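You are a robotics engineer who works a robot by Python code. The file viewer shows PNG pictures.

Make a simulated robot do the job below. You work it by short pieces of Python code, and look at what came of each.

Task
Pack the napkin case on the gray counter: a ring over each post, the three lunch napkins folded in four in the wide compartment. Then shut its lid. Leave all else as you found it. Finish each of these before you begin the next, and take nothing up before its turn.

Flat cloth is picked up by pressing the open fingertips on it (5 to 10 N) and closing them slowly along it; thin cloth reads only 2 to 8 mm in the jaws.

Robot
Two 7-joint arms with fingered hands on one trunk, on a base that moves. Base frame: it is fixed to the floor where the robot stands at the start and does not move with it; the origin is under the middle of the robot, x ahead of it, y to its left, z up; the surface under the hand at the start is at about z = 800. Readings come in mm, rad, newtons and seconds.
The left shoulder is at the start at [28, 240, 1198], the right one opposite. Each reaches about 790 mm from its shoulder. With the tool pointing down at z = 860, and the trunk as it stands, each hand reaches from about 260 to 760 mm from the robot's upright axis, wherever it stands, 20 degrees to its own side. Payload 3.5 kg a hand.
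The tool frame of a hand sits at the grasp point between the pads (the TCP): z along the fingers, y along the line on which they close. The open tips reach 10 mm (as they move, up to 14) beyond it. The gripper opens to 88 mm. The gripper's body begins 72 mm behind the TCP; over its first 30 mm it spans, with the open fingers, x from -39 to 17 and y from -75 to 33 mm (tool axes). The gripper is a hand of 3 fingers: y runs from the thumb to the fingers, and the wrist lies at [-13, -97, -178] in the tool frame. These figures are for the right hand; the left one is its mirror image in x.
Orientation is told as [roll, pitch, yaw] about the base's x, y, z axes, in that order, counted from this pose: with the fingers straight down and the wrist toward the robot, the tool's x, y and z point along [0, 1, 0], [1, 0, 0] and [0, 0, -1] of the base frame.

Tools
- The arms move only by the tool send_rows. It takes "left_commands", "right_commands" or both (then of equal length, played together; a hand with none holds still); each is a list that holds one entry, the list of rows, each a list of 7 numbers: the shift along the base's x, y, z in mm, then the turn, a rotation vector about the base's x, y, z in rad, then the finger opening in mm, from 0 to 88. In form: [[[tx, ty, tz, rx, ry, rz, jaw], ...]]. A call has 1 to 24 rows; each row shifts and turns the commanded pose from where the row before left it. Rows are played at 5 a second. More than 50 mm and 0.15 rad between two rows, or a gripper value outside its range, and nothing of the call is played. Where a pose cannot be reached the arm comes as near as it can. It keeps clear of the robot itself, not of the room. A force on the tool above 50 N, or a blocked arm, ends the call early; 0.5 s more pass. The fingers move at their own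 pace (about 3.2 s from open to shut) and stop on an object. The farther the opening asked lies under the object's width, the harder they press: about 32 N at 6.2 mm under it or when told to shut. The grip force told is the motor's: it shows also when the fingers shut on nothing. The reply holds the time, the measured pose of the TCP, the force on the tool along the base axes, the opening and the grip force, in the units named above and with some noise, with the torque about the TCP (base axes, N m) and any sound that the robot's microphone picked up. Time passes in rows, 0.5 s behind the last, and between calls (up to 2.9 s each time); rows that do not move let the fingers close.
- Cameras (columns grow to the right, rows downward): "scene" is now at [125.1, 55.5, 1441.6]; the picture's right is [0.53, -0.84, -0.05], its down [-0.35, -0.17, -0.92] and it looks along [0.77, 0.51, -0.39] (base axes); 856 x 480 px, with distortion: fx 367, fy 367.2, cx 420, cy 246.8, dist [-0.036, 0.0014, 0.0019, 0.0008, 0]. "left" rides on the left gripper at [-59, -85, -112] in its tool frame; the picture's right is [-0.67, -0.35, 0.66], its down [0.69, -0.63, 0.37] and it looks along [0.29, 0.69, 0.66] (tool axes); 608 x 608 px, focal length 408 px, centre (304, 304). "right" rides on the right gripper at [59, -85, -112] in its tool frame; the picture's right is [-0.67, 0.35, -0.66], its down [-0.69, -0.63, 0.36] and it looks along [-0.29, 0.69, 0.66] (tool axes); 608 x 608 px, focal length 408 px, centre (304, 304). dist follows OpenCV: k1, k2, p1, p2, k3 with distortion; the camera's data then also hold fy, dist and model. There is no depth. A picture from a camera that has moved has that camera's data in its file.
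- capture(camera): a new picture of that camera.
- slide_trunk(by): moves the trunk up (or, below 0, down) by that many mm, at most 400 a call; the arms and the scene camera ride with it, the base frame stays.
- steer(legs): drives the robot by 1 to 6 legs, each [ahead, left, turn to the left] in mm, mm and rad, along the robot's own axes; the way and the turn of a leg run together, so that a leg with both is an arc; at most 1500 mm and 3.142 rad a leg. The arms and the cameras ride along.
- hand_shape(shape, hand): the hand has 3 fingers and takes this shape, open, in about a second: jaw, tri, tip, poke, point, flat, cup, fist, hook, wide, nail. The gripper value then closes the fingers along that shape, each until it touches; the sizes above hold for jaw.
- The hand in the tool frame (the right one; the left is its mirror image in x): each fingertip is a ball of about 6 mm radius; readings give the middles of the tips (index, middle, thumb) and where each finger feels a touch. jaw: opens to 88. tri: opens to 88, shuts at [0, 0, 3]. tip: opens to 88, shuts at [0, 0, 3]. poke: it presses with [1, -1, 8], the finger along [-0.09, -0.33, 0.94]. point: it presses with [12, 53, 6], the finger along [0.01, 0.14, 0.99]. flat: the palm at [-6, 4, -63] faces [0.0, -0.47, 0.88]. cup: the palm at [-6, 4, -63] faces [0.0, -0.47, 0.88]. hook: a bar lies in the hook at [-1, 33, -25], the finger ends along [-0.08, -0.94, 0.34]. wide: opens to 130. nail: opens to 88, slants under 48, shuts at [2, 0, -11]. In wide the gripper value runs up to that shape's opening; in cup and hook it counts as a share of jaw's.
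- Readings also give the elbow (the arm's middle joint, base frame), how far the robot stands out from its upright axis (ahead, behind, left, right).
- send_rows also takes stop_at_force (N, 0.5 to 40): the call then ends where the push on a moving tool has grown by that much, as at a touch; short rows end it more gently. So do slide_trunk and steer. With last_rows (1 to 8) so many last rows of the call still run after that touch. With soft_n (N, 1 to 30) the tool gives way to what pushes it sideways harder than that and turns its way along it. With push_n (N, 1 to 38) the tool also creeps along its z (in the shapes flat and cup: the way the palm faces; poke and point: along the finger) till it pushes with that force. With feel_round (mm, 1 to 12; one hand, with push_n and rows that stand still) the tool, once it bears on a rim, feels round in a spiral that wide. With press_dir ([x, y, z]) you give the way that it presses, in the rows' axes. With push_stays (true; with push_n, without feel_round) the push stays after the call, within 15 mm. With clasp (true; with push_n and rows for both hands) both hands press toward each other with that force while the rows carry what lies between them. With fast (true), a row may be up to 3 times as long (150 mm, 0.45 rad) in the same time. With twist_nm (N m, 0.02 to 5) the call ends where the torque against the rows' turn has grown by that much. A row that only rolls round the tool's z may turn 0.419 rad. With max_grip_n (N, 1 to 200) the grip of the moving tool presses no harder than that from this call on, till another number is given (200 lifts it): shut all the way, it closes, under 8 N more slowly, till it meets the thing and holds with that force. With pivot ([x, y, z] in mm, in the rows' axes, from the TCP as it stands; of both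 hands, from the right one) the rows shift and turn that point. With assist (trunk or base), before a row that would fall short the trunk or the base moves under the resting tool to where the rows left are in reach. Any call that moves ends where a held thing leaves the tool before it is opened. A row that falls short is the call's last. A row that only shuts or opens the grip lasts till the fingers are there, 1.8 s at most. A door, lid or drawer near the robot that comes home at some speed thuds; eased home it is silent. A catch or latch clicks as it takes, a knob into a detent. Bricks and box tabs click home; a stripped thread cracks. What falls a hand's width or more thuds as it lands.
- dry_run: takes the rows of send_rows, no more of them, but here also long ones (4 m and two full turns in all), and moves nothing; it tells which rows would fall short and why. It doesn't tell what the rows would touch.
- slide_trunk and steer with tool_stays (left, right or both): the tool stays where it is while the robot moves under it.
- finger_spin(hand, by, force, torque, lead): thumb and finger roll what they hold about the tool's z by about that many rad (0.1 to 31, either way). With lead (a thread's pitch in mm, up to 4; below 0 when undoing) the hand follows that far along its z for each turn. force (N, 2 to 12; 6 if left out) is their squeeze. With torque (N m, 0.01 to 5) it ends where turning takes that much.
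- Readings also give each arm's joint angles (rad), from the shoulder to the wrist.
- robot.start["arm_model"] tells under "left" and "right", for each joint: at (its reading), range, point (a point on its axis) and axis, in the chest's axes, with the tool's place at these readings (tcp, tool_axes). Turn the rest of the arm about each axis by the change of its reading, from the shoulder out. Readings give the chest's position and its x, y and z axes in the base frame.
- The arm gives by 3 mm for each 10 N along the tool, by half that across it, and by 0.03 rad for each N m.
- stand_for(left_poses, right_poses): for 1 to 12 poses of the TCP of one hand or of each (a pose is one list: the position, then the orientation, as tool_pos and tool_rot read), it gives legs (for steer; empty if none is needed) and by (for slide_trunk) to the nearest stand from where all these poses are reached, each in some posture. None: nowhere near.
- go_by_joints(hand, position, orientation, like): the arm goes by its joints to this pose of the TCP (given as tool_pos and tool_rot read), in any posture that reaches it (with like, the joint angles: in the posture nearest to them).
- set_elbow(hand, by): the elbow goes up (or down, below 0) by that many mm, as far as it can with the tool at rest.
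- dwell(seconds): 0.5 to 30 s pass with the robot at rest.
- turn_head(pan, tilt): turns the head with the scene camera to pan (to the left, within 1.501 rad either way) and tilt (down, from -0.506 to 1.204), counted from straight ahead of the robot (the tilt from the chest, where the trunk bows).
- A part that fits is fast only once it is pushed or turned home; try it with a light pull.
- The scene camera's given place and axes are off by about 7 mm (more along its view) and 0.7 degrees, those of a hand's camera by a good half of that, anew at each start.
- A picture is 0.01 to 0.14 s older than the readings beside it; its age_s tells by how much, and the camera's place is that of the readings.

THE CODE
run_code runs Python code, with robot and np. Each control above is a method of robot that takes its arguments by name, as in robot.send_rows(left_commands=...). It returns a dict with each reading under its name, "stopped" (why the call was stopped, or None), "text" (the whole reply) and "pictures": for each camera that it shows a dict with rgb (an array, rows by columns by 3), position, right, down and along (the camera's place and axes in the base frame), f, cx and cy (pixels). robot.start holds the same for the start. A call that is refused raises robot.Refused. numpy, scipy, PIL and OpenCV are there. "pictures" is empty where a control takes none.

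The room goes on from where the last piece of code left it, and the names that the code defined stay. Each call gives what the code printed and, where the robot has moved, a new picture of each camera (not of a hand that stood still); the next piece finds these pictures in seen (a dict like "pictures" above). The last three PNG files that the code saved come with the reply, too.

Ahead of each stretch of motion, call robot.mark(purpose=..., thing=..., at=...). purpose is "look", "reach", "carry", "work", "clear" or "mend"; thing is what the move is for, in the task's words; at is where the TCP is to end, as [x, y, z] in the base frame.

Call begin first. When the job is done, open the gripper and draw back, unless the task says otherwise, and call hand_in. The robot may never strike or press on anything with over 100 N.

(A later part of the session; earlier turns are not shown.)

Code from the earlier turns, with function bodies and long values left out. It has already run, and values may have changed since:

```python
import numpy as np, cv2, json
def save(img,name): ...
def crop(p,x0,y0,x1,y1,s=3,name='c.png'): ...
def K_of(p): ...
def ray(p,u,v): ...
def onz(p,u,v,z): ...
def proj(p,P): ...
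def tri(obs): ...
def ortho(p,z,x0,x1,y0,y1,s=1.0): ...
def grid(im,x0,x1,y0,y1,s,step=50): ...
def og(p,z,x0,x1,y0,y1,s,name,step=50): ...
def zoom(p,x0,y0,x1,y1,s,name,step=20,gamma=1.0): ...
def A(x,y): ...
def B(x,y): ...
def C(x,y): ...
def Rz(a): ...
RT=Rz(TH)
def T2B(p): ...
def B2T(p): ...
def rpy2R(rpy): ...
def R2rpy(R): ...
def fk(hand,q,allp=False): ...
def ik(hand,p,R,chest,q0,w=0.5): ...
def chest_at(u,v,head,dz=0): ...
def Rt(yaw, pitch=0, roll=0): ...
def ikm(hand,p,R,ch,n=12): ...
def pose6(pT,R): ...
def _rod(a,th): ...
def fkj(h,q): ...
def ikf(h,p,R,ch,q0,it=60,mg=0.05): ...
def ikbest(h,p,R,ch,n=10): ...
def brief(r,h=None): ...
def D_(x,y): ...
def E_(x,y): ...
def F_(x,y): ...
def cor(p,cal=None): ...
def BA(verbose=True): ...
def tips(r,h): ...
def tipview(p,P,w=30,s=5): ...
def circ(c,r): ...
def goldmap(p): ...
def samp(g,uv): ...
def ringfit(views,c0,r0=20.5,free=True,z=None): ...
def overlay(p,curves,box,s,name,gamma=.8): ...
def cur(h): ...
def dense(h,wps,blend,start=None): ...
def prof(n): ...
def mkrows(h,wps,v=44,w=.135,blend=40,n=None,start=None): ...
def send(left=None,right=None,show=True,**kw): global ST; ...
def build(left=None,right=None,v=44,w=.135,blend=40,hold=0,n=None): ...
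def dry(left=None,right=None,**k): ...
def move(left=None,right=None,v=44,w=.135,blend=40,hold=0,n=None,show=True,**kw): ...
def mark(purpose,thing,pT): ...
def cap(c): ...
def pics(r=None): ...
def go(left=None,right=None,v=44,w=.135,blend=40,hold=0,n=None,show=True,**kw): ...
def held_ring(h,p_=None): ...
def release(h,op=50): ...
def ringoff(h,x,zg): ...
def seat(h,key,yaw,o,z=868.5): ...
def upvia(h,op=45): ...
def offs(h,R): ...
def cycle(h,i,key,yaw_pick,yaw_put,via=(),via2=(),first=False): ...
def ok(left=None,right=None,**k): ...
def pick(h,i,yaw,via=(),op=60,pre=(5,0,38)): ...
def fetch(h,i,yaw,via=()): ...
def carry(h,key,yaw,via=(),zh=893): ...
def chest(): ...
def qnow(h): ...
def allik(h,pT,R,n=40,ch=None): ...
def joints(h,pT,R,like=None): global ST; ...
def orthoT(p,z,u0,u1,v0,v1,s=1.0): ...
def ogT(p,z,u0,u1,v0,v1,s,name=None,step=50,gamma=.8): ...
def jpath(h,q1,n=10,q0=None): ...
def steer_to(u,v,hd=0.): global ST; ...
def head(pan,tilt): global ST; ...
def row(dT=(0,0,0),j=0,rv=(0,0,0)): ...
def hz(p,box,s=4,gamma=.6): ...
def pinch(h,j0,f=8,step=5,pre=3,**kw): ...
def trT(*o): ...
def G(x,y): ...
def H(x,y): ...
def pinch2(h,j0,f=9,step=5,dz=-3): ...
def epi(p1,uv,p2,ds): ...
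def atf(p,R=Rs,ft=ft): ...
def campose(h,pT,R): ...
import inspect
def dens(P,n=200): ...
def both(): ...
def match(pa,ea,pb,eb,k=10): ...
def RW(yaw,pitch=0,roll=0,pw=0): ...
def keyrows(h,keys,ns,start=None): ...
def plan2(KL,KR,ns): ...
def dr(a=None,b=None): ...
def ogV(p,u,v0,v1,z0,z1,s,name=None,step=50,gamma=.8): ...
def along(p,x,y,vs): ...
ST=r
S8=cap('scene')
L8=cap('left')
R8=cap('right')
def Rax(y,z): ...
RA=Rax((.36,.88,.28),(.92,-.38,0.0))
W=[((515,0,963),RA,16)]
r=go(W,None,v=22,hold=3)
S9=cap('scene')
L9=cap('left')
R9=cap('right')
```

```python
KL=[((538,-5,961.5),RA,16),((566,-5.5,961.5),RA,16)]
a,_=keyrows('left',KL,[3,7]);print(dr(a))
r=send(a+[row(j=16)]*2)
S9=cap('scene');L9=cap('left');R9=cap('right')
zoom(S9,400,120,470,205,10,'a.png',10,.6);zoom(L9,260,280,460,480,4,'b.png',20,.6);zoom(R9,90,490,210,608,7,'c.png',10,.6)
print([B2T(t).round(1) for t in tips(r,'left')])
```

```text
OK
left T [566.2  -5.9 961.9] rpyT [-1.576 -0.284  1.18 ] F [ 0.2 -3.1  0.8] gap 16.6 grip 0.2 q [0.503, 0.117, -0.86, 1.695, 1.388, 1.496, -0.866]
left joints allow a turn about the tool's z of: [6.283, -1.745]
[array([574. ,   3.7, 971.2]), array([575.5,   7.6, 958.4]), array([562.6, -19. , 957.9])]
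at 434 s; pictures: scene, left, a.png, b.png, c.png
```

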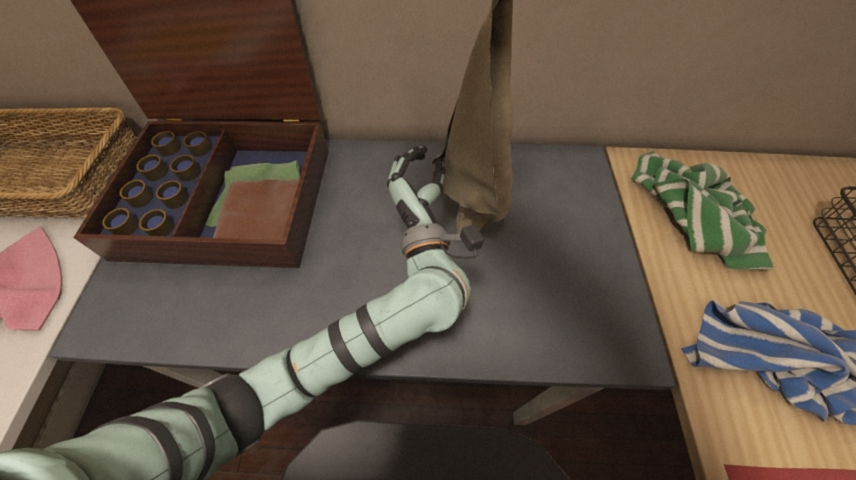

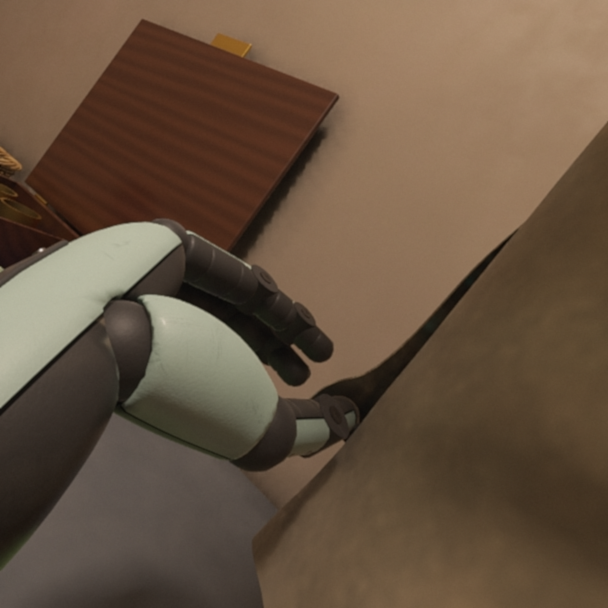

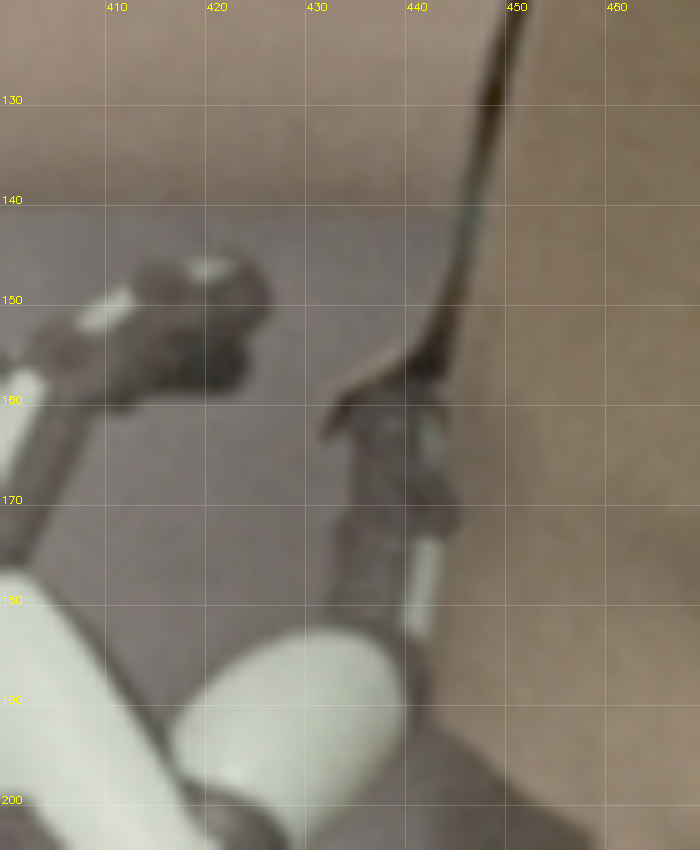

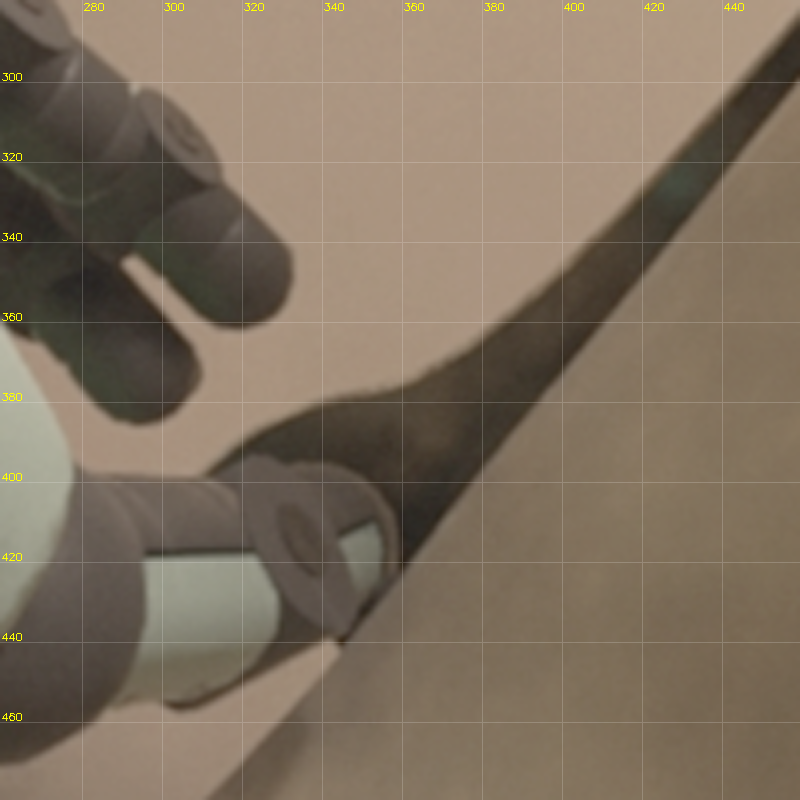

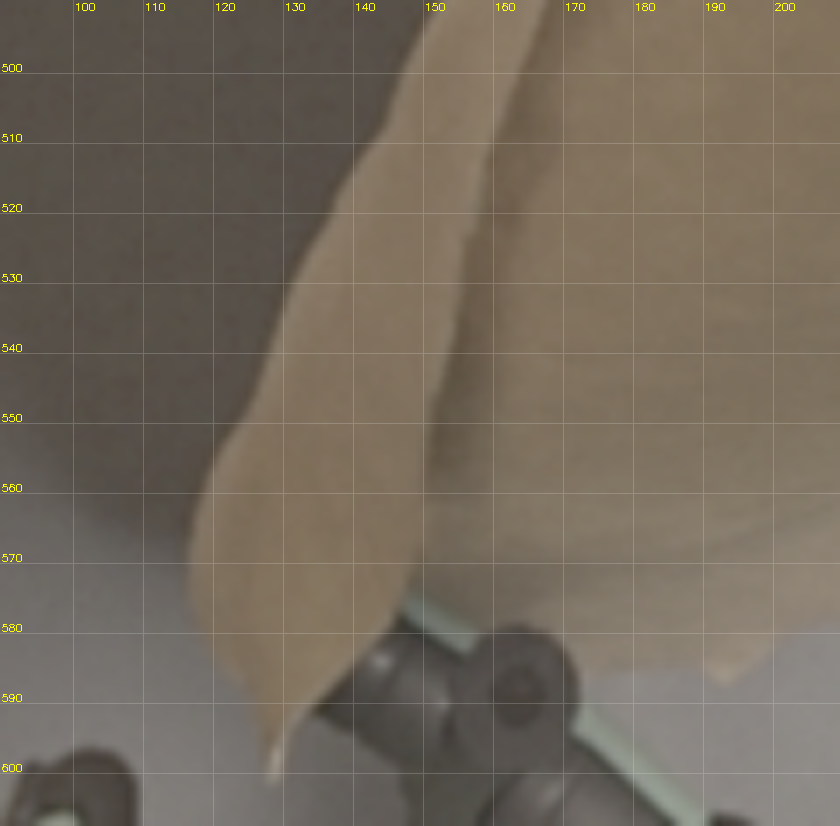

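```python
print(trT((S9,432,163.5),(R9,128.5,601)))
KL=[((583,-10,963),RA,16)]
a,_=keyrows('left',KL,[5]);print(dr(a))
r=send(a+[row(j=16)]*2)
S9=cap('scene');L9=cap('left');R9=cap('right')
zoom(S9,400,120,470,205,10,'a.png',10,.6);zoom(L9,260,280,460,480,4,'b.png',20,.6);zoom(R9,70,490,190,608,7,'c.png',10,.6)
print([B2T(t).round(1) for t in tips(r,'left')])
```

```text
(array([560. ,  -7.5, 954.6]), [0.8, 2.1])
OK
left T [583.1  -9.6 962.4] rpyT [-1.562 -0.288  1.176] F [-0.3 -0.8  1. ] gap 16.6 grip 0.0 q [0.545, 0.105, -0.84, 1.641, 1.424, 1.478, -0.857]
left joints allow a turn about the tool's z of: [6.283, -1.745]
[array([591. ,  -0. , 971.7]), array([592.3,   4. , 958.9]), array([579.3, -22.6, 958.3])]
at 437 s; pictures: scene, left, a.png, b.png, c.png
```

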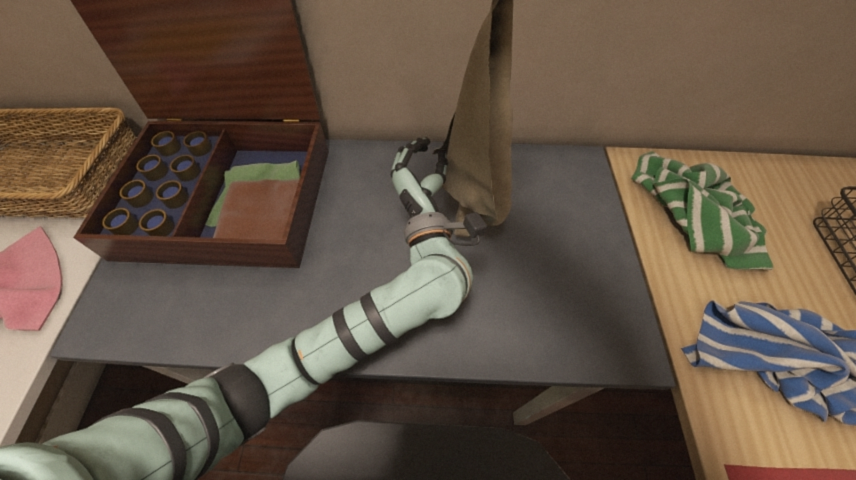

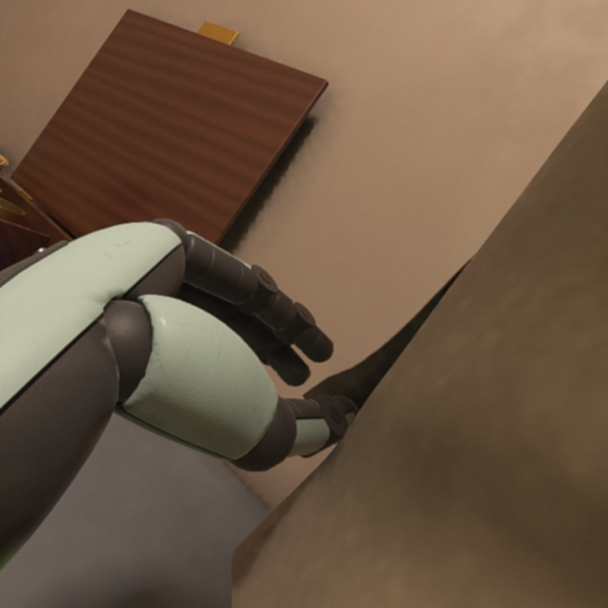

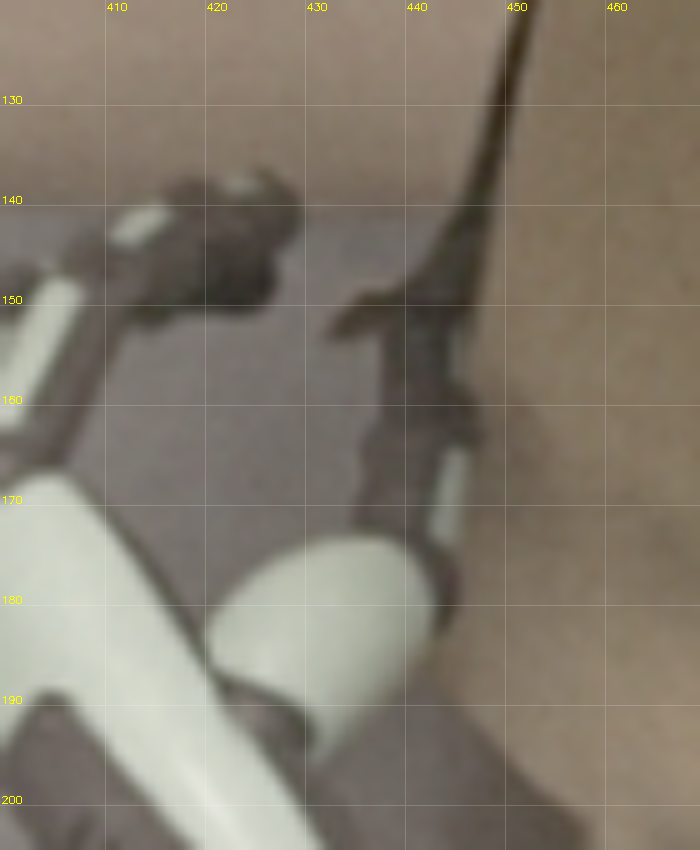

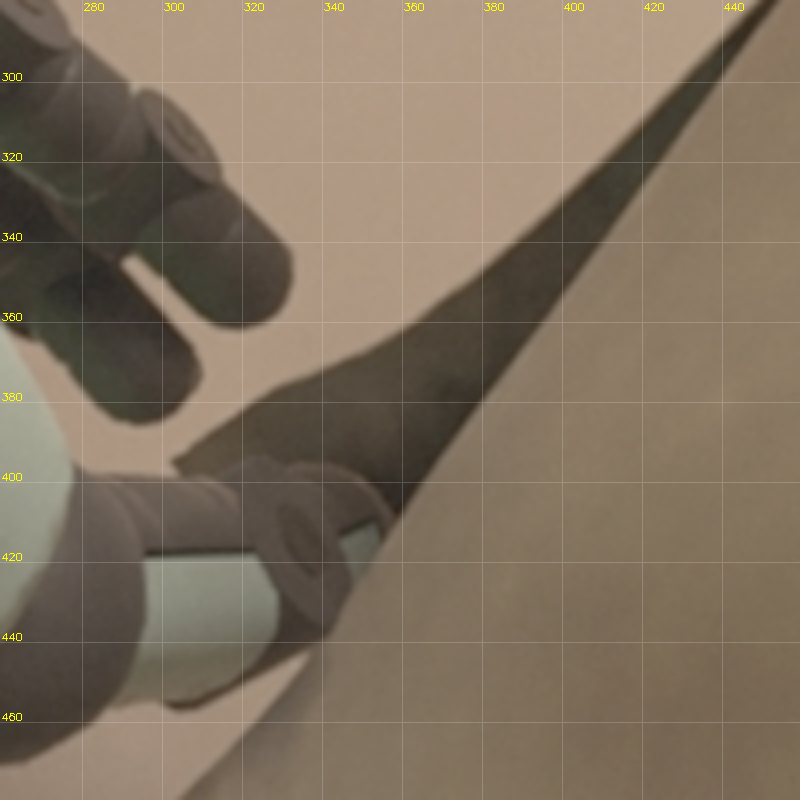

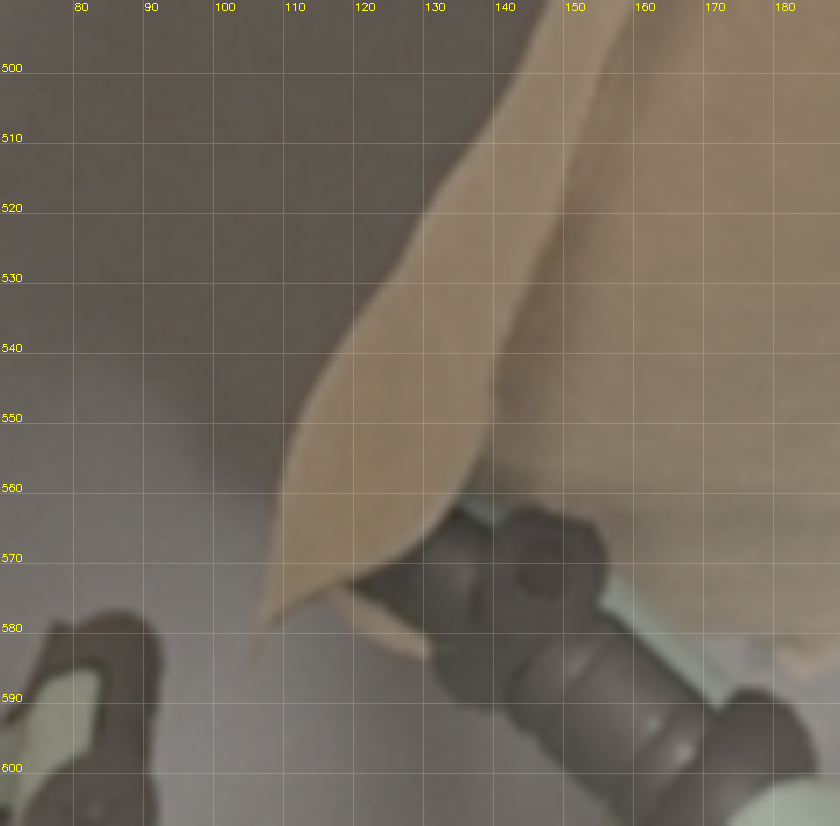

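```python
print(trT((S9,432,153),(R9,106,583),(L9,302,395)))
match(L9,[(302,395),(315,385),(330,375.5),(350,367),(365,358),(380,346),(400,327)],R9,[(106,582),(109,577),(118,572.5),(127,568),(135,558),(139.5,545),(144,530),(150,515)],7)
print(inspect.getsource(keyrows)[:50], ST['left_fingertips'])
```

```text
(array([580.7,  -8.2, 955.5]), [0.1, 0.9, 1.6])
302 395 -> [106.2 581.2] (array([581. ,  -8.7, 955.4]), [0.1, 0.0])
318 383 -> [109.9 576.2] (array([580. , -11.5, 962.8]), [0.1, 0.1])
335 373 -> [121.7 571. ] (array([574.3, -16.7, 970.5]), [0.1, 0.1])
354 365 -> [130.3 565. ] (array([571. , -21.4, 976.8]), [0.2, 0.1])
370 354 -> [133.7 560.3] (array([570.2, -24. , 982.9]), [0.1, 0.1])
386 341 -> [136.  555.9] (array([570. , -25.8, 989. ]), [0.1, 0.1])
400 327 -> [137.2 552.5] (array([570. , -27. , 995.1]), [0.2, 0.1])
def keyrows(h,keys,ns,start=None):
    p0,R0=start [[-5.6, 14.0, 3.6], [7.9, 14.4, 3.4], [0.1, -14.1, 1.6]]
at 437 s; pictures: none, as the robot has not moved
```

```python
th=np.array([579.5,-24.5,959.])
def tcp_for(R,jaw,th=th):
    return th-(RT.T@R)@np.array([0.1,-(jaw/2+6),1.6])
keys=[]
for yw,j in [(.9,22),(.6,26),(.3,26)]:
    R=Rax((np.cos(yw),np.sin(yw),.24),(np.sin(yw),-np.cos(yw),0));keys.append((tcp_for(R,j),R,j))
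RB=keys[-1][1]
a,_=keyrows('left',keys,[3,3,3]);d=dr(a);print(d,[k[0].round(1) for k in keys])
if d=='OK': r=send(a+[row(j=26)]*2)
S9=cap('scene');L9=cap('left');R9=cap('right')
zoom(S9,400,110,470,195,10,'a.png',10,.6);zoom(L9,260,280,460,480,4,'b.png',20,.6);zoom(R9,50,490,170,608,7,'c.png',10,.6)
print([B2T(t).round(1) for t in tips(r,'left')])
```

```text
OK [array([588.5, -10.6, 963.1]), array([593.8, -12.8, 963.5]), array([596.7, -17.5, 963.5])]
left T [596.3 -16.5 963.5] rpyT [-1.576 -0.239  0.3  ] F [ 3.5 -1.   3.8] gap 25.9 grip 0.1 q [0.735, 0.634, -0.941, 1.684, 1.819, 0.473, 0.152]
left joints allow a turn about the tool's z of: [0.0, -0.698]
[array([613.5, -14.5, 973.5]), array([616.2, -13.4, 958.9]), array([579.6, -23.8, 959.6])]
at 440 s; pictures: scene, left, a.png, b.png, c.png
```

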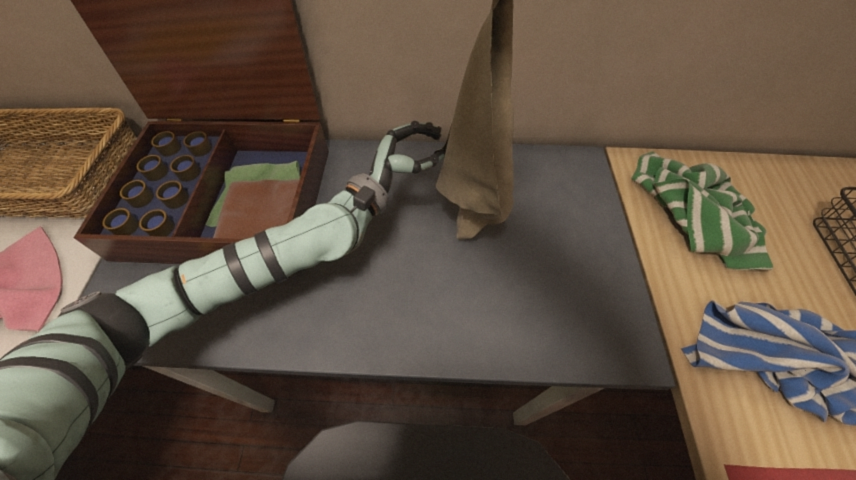

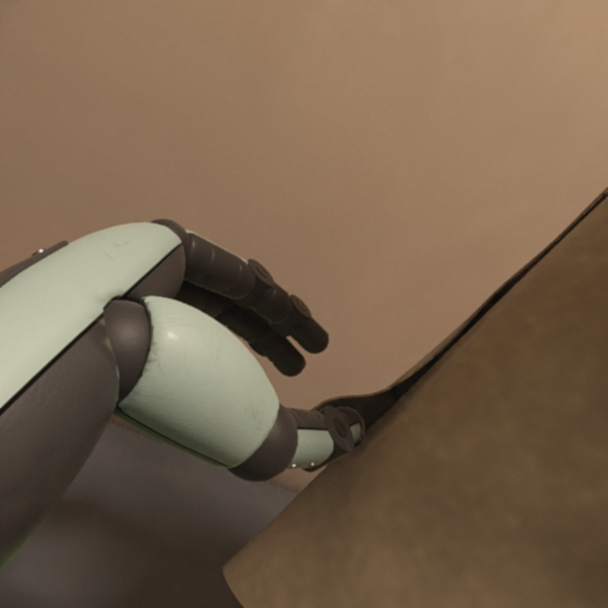

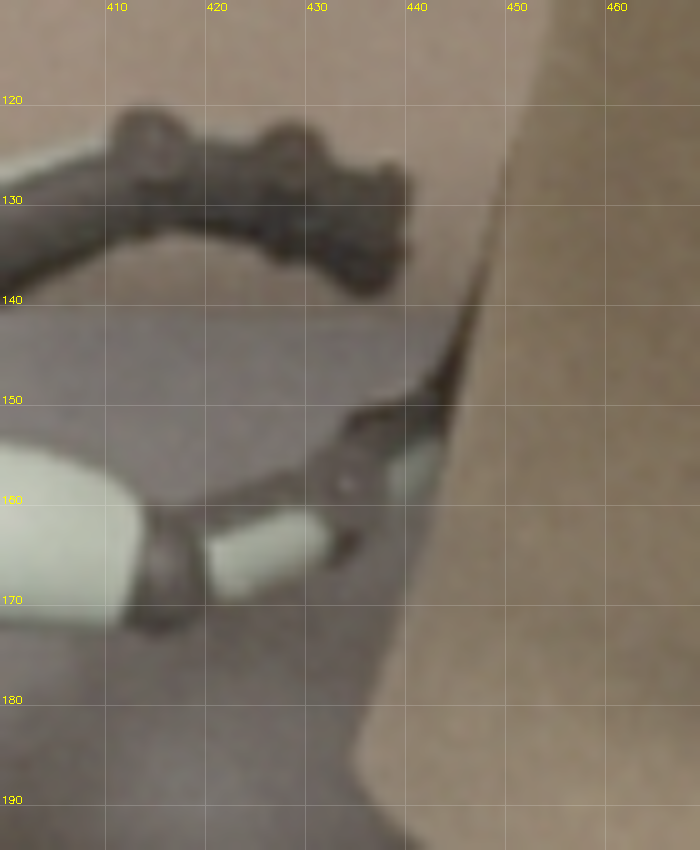

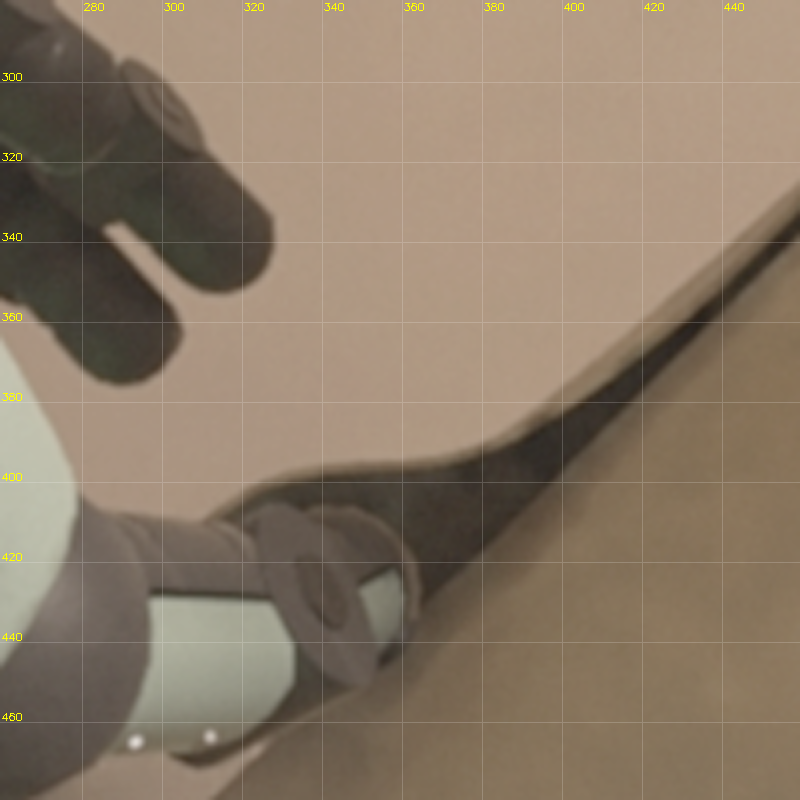

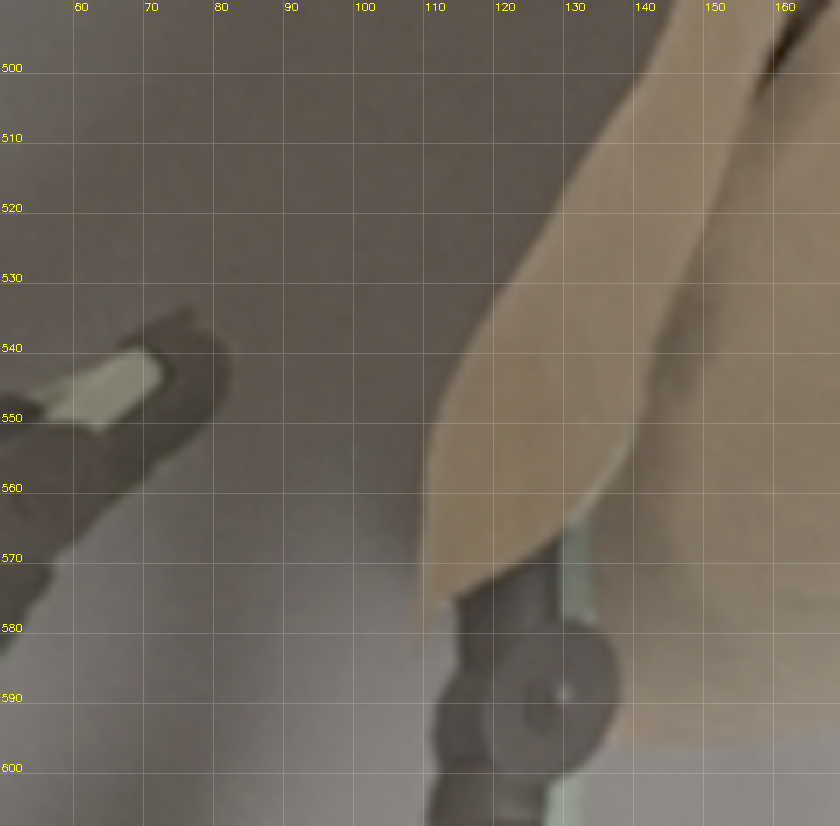

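```python
M=RT.T@RB;n=M[:,1];zz=M[:,2]
rows=[row(-n*2.4+zz*(1.2 if i<3 else 0),j) for i,j in enumerate((21,16,11,6,0))]+[row(j=0)]*3
r=send(left=rows,max_grip_n=15);print(r['left_fingertips'])
S9=cap('scene');L9=cap('left');R9=cap('right')
zoom(L9,240,280,440,480,4,'b.png',20,.6);zoom(R9,50,490,170,608,7,'c.png',10,.6)
```

```text
left T [586.8 -24.  960.3] rpyT [-1.576 -0.239  0.302] F [ 5.  -2.   3.9] gap 0.0 grip 14.7 q [0.723, 0.621, -0.956, 1.705, 1.833, 0.503, 0.101]
left joints allow a turn about the tool's z of: [4.538, -0.698]
[[-5.7, 3.4, 3.9], [8.5, 0.1, 3.7], [0.4, -7.0, 4.3]]
at 442 s; pictures: scene, left, b.png, c.png
```

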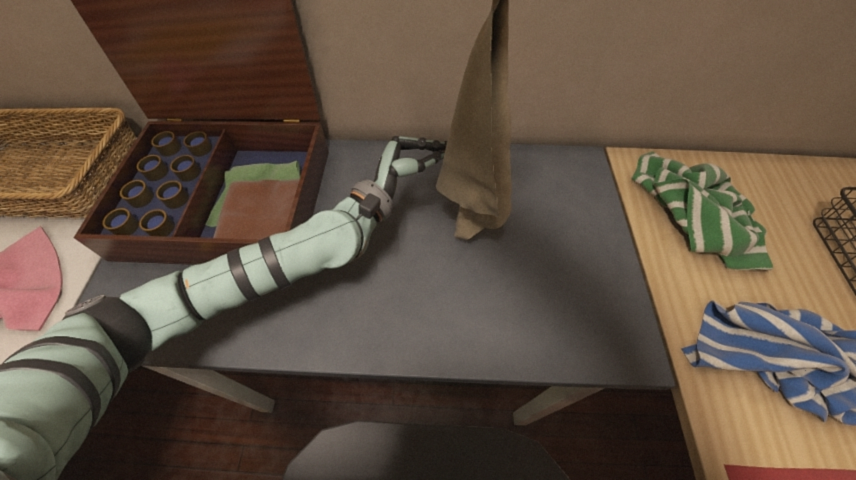

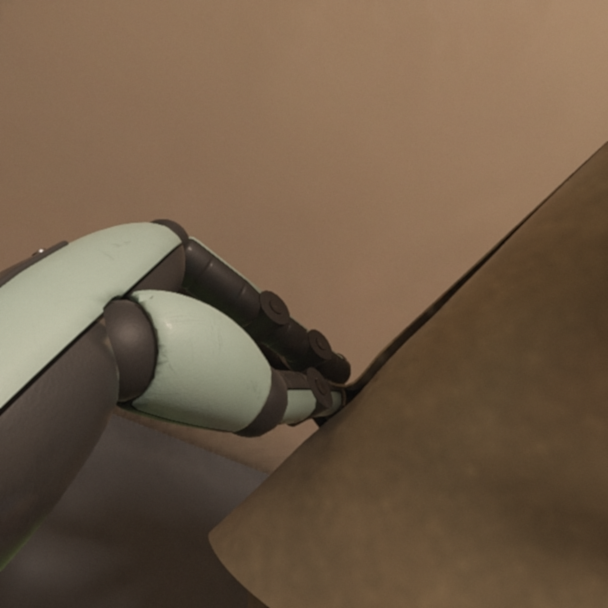

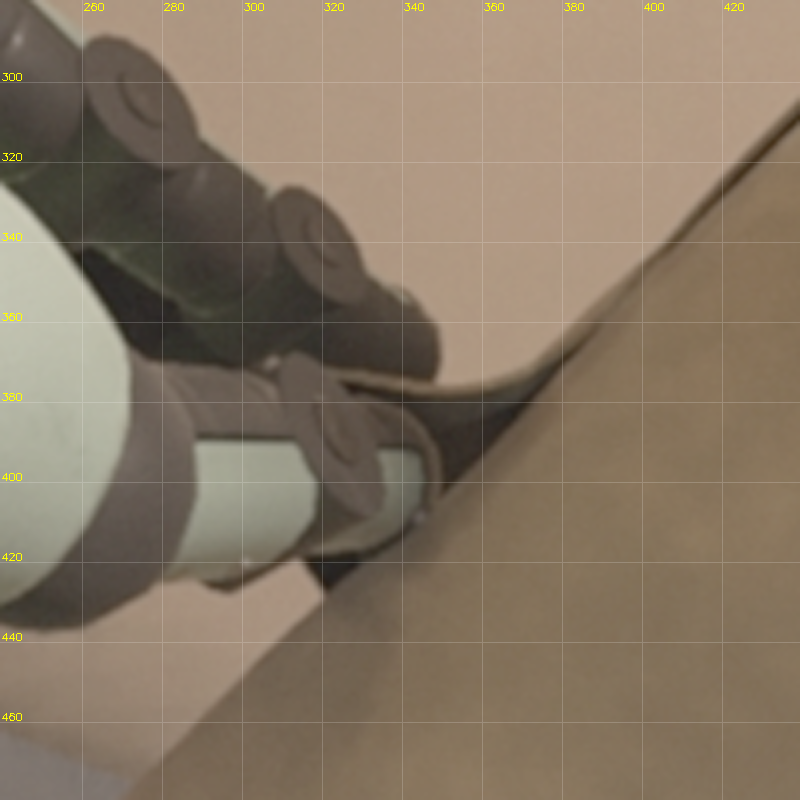

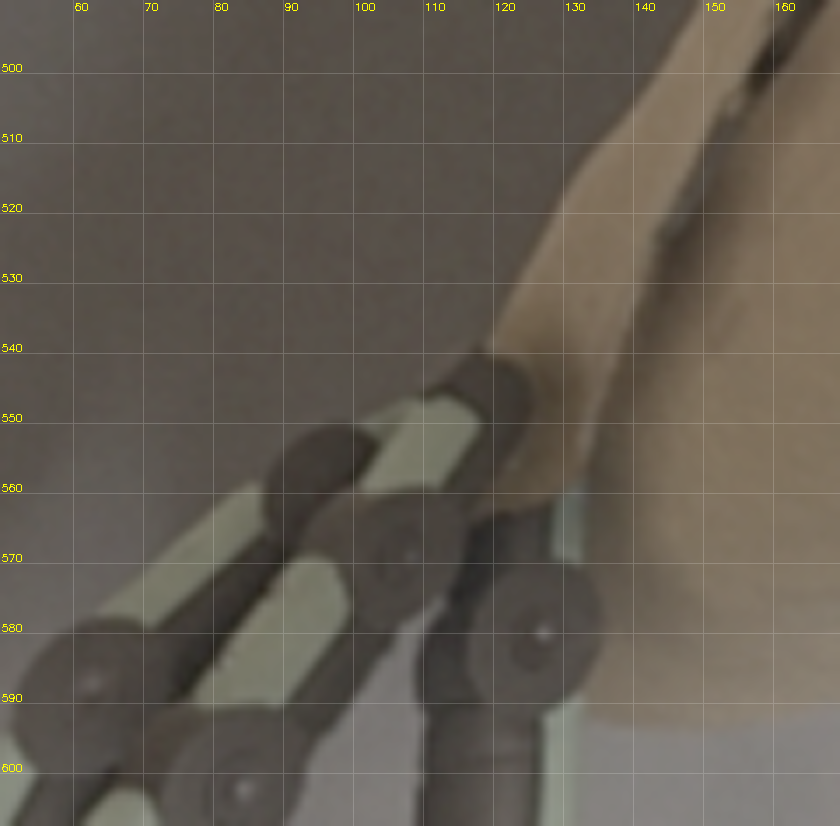

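```python
KL=[((575,45,1000),Rt(.15,.1,-1.25),0),((510,100,1065),Rt(.05,.05,-.75),0),((440,128,1125),Rt(0,0,-.3),0)]
KR=[((528,-92,1180),RW(-1.0,0,.3,pw=.12),0),((490,-112,1150),RW(-.5,0,.25,pw=.08),0),((440,-128,1125),Rt(0,.05,.15),0)]
a,b=plan2(KL,KR,[6,6,7]);print(dr(a,b))
```

```text
dist [253. 248. 244. 240. 236. 233. 231. 229. 227. 226. 226. 227. 229. 232.
 236. 240. 244. 249. 253. 256.]
max step 20.0 0.084
left hand would fall short: row 12, 13, 14, 15, 16, 17, 18, 19 (row 12: joint 3, 5 at its end (1 is at the shoulder); short by 4.0 mm and 0.017 rad; another posture of the arm reaches the last pose; with assist the robot looks for a place from which the rows are in reach)
left fingertips at the last pose, as now bent (base frame): [[365.0, 272.0, 1125.0], [359.0, 287.0, 1118.0], [360.0, 279.0, 112
left hand would fall short: row 12, 13, 14, 15, 16, 17, 18, 19 (row 12: joint 3, 5 at its end (1 is at the shoulder); short by 4.0 mm and 0.017 rad; another posture of the arm reaches the la
at 445 s; pictures: scene
```

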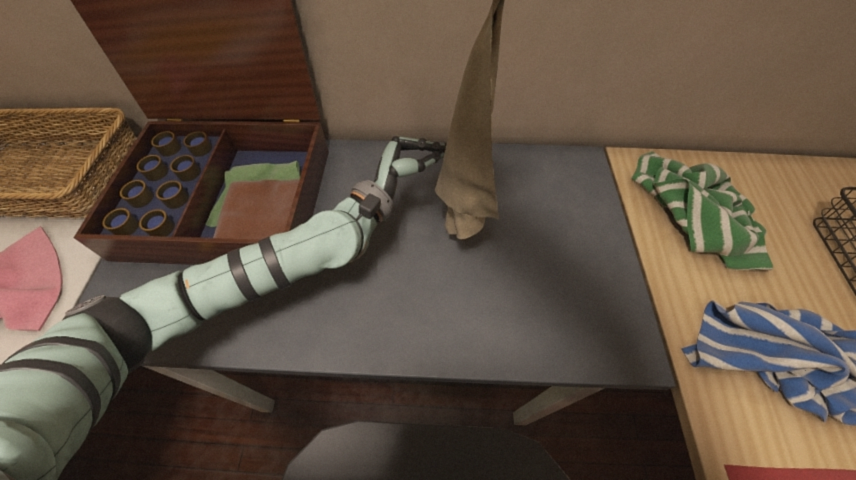

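```python
R9=cap('right');zoom(R9,180,280,380,480,4,'a.png',20,.6)
import itertools
for y1,p1,uf,rf in [(-.2,0,440,-.3),(-.3,-.05,450,-.3),(0,0,470,-.3),(-.3,0,470,-.5),(-.4,-.1,480,-.4),(0,0,500,-.6)]:
    KL=[((570,45,1000),Rt(y1*.5,p1,-1.3),0),((515,100,1060),Rt(y1,p1,-.85),0),((uf,128,1125),Rt(0,0,rf),0)]
    KR=[((528,-92,1180),RW(-1.0,0,.3,pw=.12),0),((495,-112,1150),RW(-.5,0,.25,pw=.08),0),((uf,-128,1125),Rt(0,.05,.15),0)]
    a,_=keyrows('left',KL,[6,6,7]);b,_=keyrows('right',KR,[6,6,7]);print(y1,p1,uf,rf,dr(a,b))
```

```text
-0.2 0 440 -0.3 OK
-0.3 -0.05 450 -0.3 OK
0 0 470 -0.3 left hand would fall short: row 14, 15, 16, 17, 18, 19 (row 14: joint 3, 5 at its end (1 is at the shoulder); short by 15.0 mm and 0.087 rad; another posture of the arm reaches the last pose
-0.3 0 470 -0.5 OK
-0.4 -0.1 480 -0.4 OK
0 0 500 -0.6 left hand would fall short: row 14, 15, 16, 17, 18, 19 (row 14: joint 3, 5 at its end (1 is at the shoulder); short by 5.0 mm and 0.017 rad; another posture of the arm reaches the last pose;
at 445 s; pictures: scene, a.png
```

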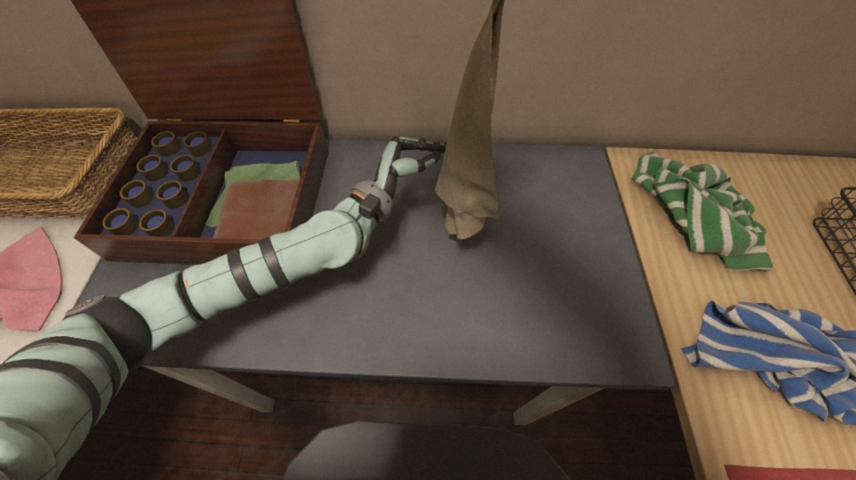

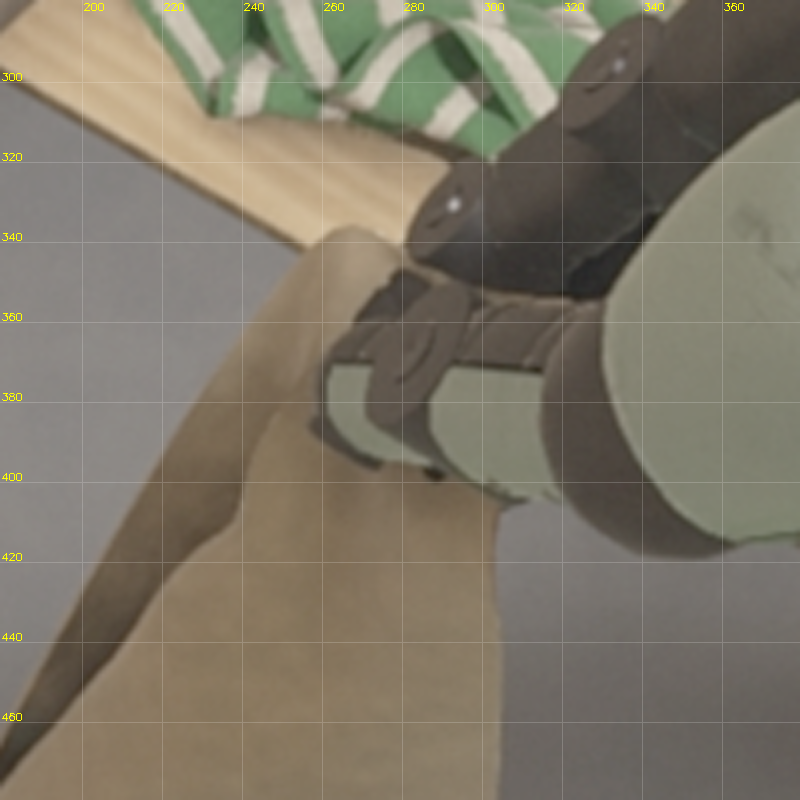

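```python
KL=[((570,45,1000),Rt(-.1,0,-1.3),0),((515,100,1060),Rt(-.2,0,-.85),0),((440,128,1125),Rt(0,0,-.3),0)]
KR=[((528,-92,1180),RW(-1.0,0,.3,pw=.12),0),((495,-112,1150),RW(-.5,0,.25,pw=.08),0),((440,-128,1125),Rt(0,.05,.15),0)]
a,b=plan2(KL,KR,[6,6,8])
mark('mend','beige lunch napkin',(440,128,1125))
if dr(a,b)=='OK': r=send(a+[row(j=0)]*4,b+[row(j=0)]*4);print(r['stopped'],r['left_fingertips'],r['right_fingertips'])
S4=cap('scene');ogV(S4,440,-220,200,780,1180,2,'a.png');
```

```text
dist [253. 248. 243. 239. 235. 232. 230. 228. 227. 227. 228. 229. 231. 233.
 236. 240. 244. 248. 251. 254. 256.]
max step 17.8 0.086
every row is in reach
left fingertips at the last pose, as now bent (base frame): [[365.0, 272.0, 1125.0], [359.0, 287.0, 1118.0], [360.0, 279.0, 1123.0]]
right fingertips at the last pose, as now bent (base frame): [[458.0, 46.0, 1123.0], [456.0, 31.0, 1123.0], [452.0, 41.0, 1123.0]]
left T [ 440.2  128.2 1125.2] rpyT [-0.297 -0.002  0.007] F [-1.4  0.1 -2.1] gap 0.0 grip 15.6 q [2.747, 1.429, -2.3, 2.41, 1.709, -0.89, 1.847]
right T [ 439.5 -128.6 1125.7] rpyT [ 0.154 -0.045  0.002] F [1.  1.1 0.6] gap 0.0 grip 20.4 q [2.578, 1.262, -2.004, 2.395, 1.738, -1.145, 2.056]
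left joints allow a turn about the tool's z of: [0.524, -1.571] | right joints allow a turn about the tool's z of: [1.396, -2.094]
None [[-5.9, -0.9, 2.7], [11.4, -0.2, 3.5], [3.1, -2.7, 2.2]] [[5.3, 4.9, 3.7], [-8.9, -3.4, 1.1], [2.7, -2.4, 1.8]]
at 450 s; pictures: scene, right, left, a.png
```

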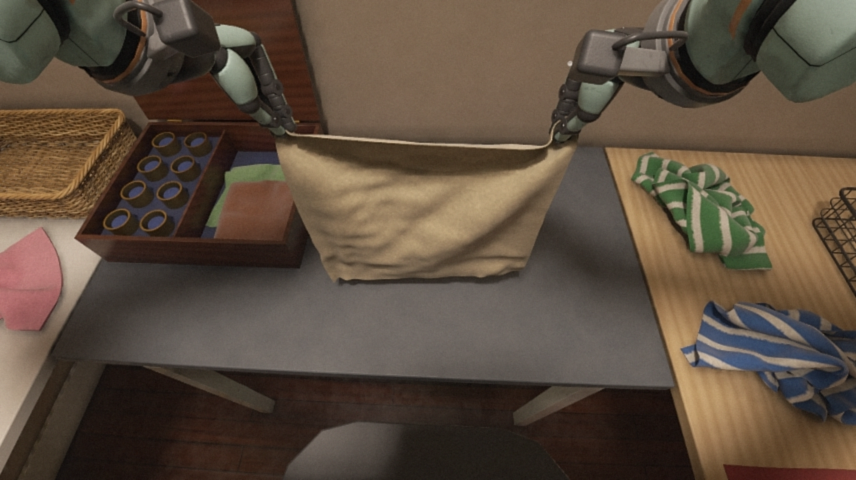

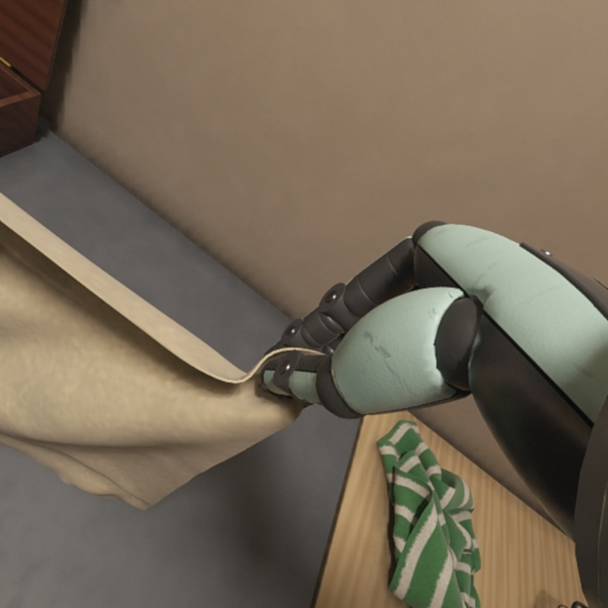

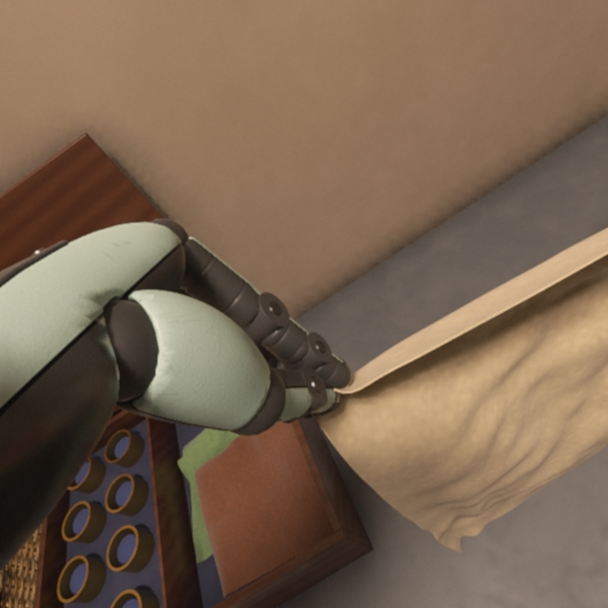

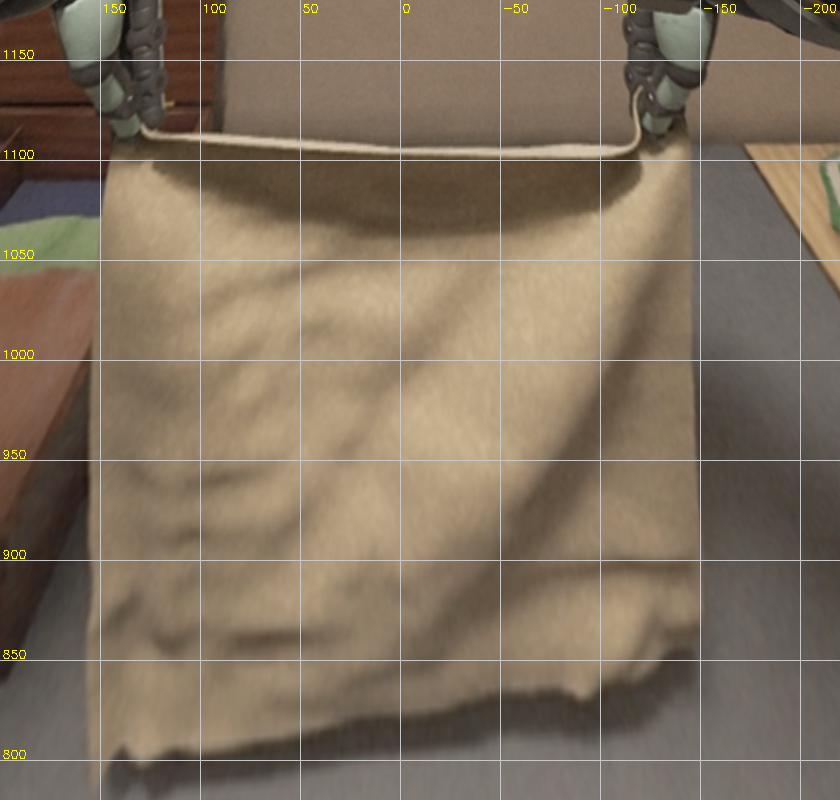

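```python
KL=[((445,130,1082),Rt(0,0,-.3),0),((535,131,982),Rt(0,-.05,-.27),0),((650,131,892),Rt(0,-.1,-.25),0)]
KR=[((440,-130,1075),Rt(0,.03,.15),0),((528,-131,975),Rt(0,-.05,.15),0),((642,-131,888),Rt(0,-.1,.15),0)]
KL3=KL+[((570,131,925),Rt(0,.15,-.25),0),((490,131,885),Rt(0,.4,-.2),0),((445,131,826),Rt(0,.6,-.2),0)]
KR3=KR+[((570,-131,920),Rt(0,.15,.15),0),((495,-131,885),Rt(0,.4,.15),0),((452,-131,826),Rt(0,.6,.15),0)]
a3,_=keyrows('left',KL3,[2,4,5,4,4,4]);b3,_=keyrows('right',KR3,[2,4,5,4,4,4]);print(dr(a3,b3))
a,b=plan2(KL,KR,[3,7,8])
mark('work','beige lunch napkin',(650,131,892))
if dr(a,b)=='OK': r=send(a+[row(j=0)]*1,b+[row(j=0)]*1);print(r['stopped'])
S5=cap('scene');ogT(S5,802,340,720,-220,220,2,'a.png',50);
```

```text
OK
dist [257. 258. 259. 260. 261. 261. 262. 262. 262. 262. 262. 262. 262. 262.
 262. 262. 262. 262. 262.]
max step 21.6 0.011
every row is in reach
left fingertips at the last pose, as now bent (base frame): [[560.0, 351.0, 891.0], [554.0, 366.0, 885.0], [554.0, 358.0, 889.0]]
right fingertips at the last pose, as now bent (base frame): [[648.0, 117.0, 885.0], [646.0, 102.0, 886.0], [643.0, 113.0, 887.0]]
left T [649.2 131.6 891.8] rpyT [-0.253  0.098 -0.007] F [-1.8 -1.3  0.5] gap 0.0 grip 14.9 q [1.862, 0.848, -2.143, 1.484, 1.546, -0.449, 1.443]
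right T [ 642.3 -130.4  887.9] rpyT [ 0.143  0.096 -0.002] F [0.6 1.  1. ] gap 0.0 grip 19.9 q [1.85, 0.754, -2.054, 1.485, 1.463, -0.672, 1.628]
left joints allow a turn about the tool's z of: [0.175, -1.745] | right joints allow a turn about the tool's z of: [1.571, -0.349]
None
at 457 s; pictures: scene, right, left, a.png
```

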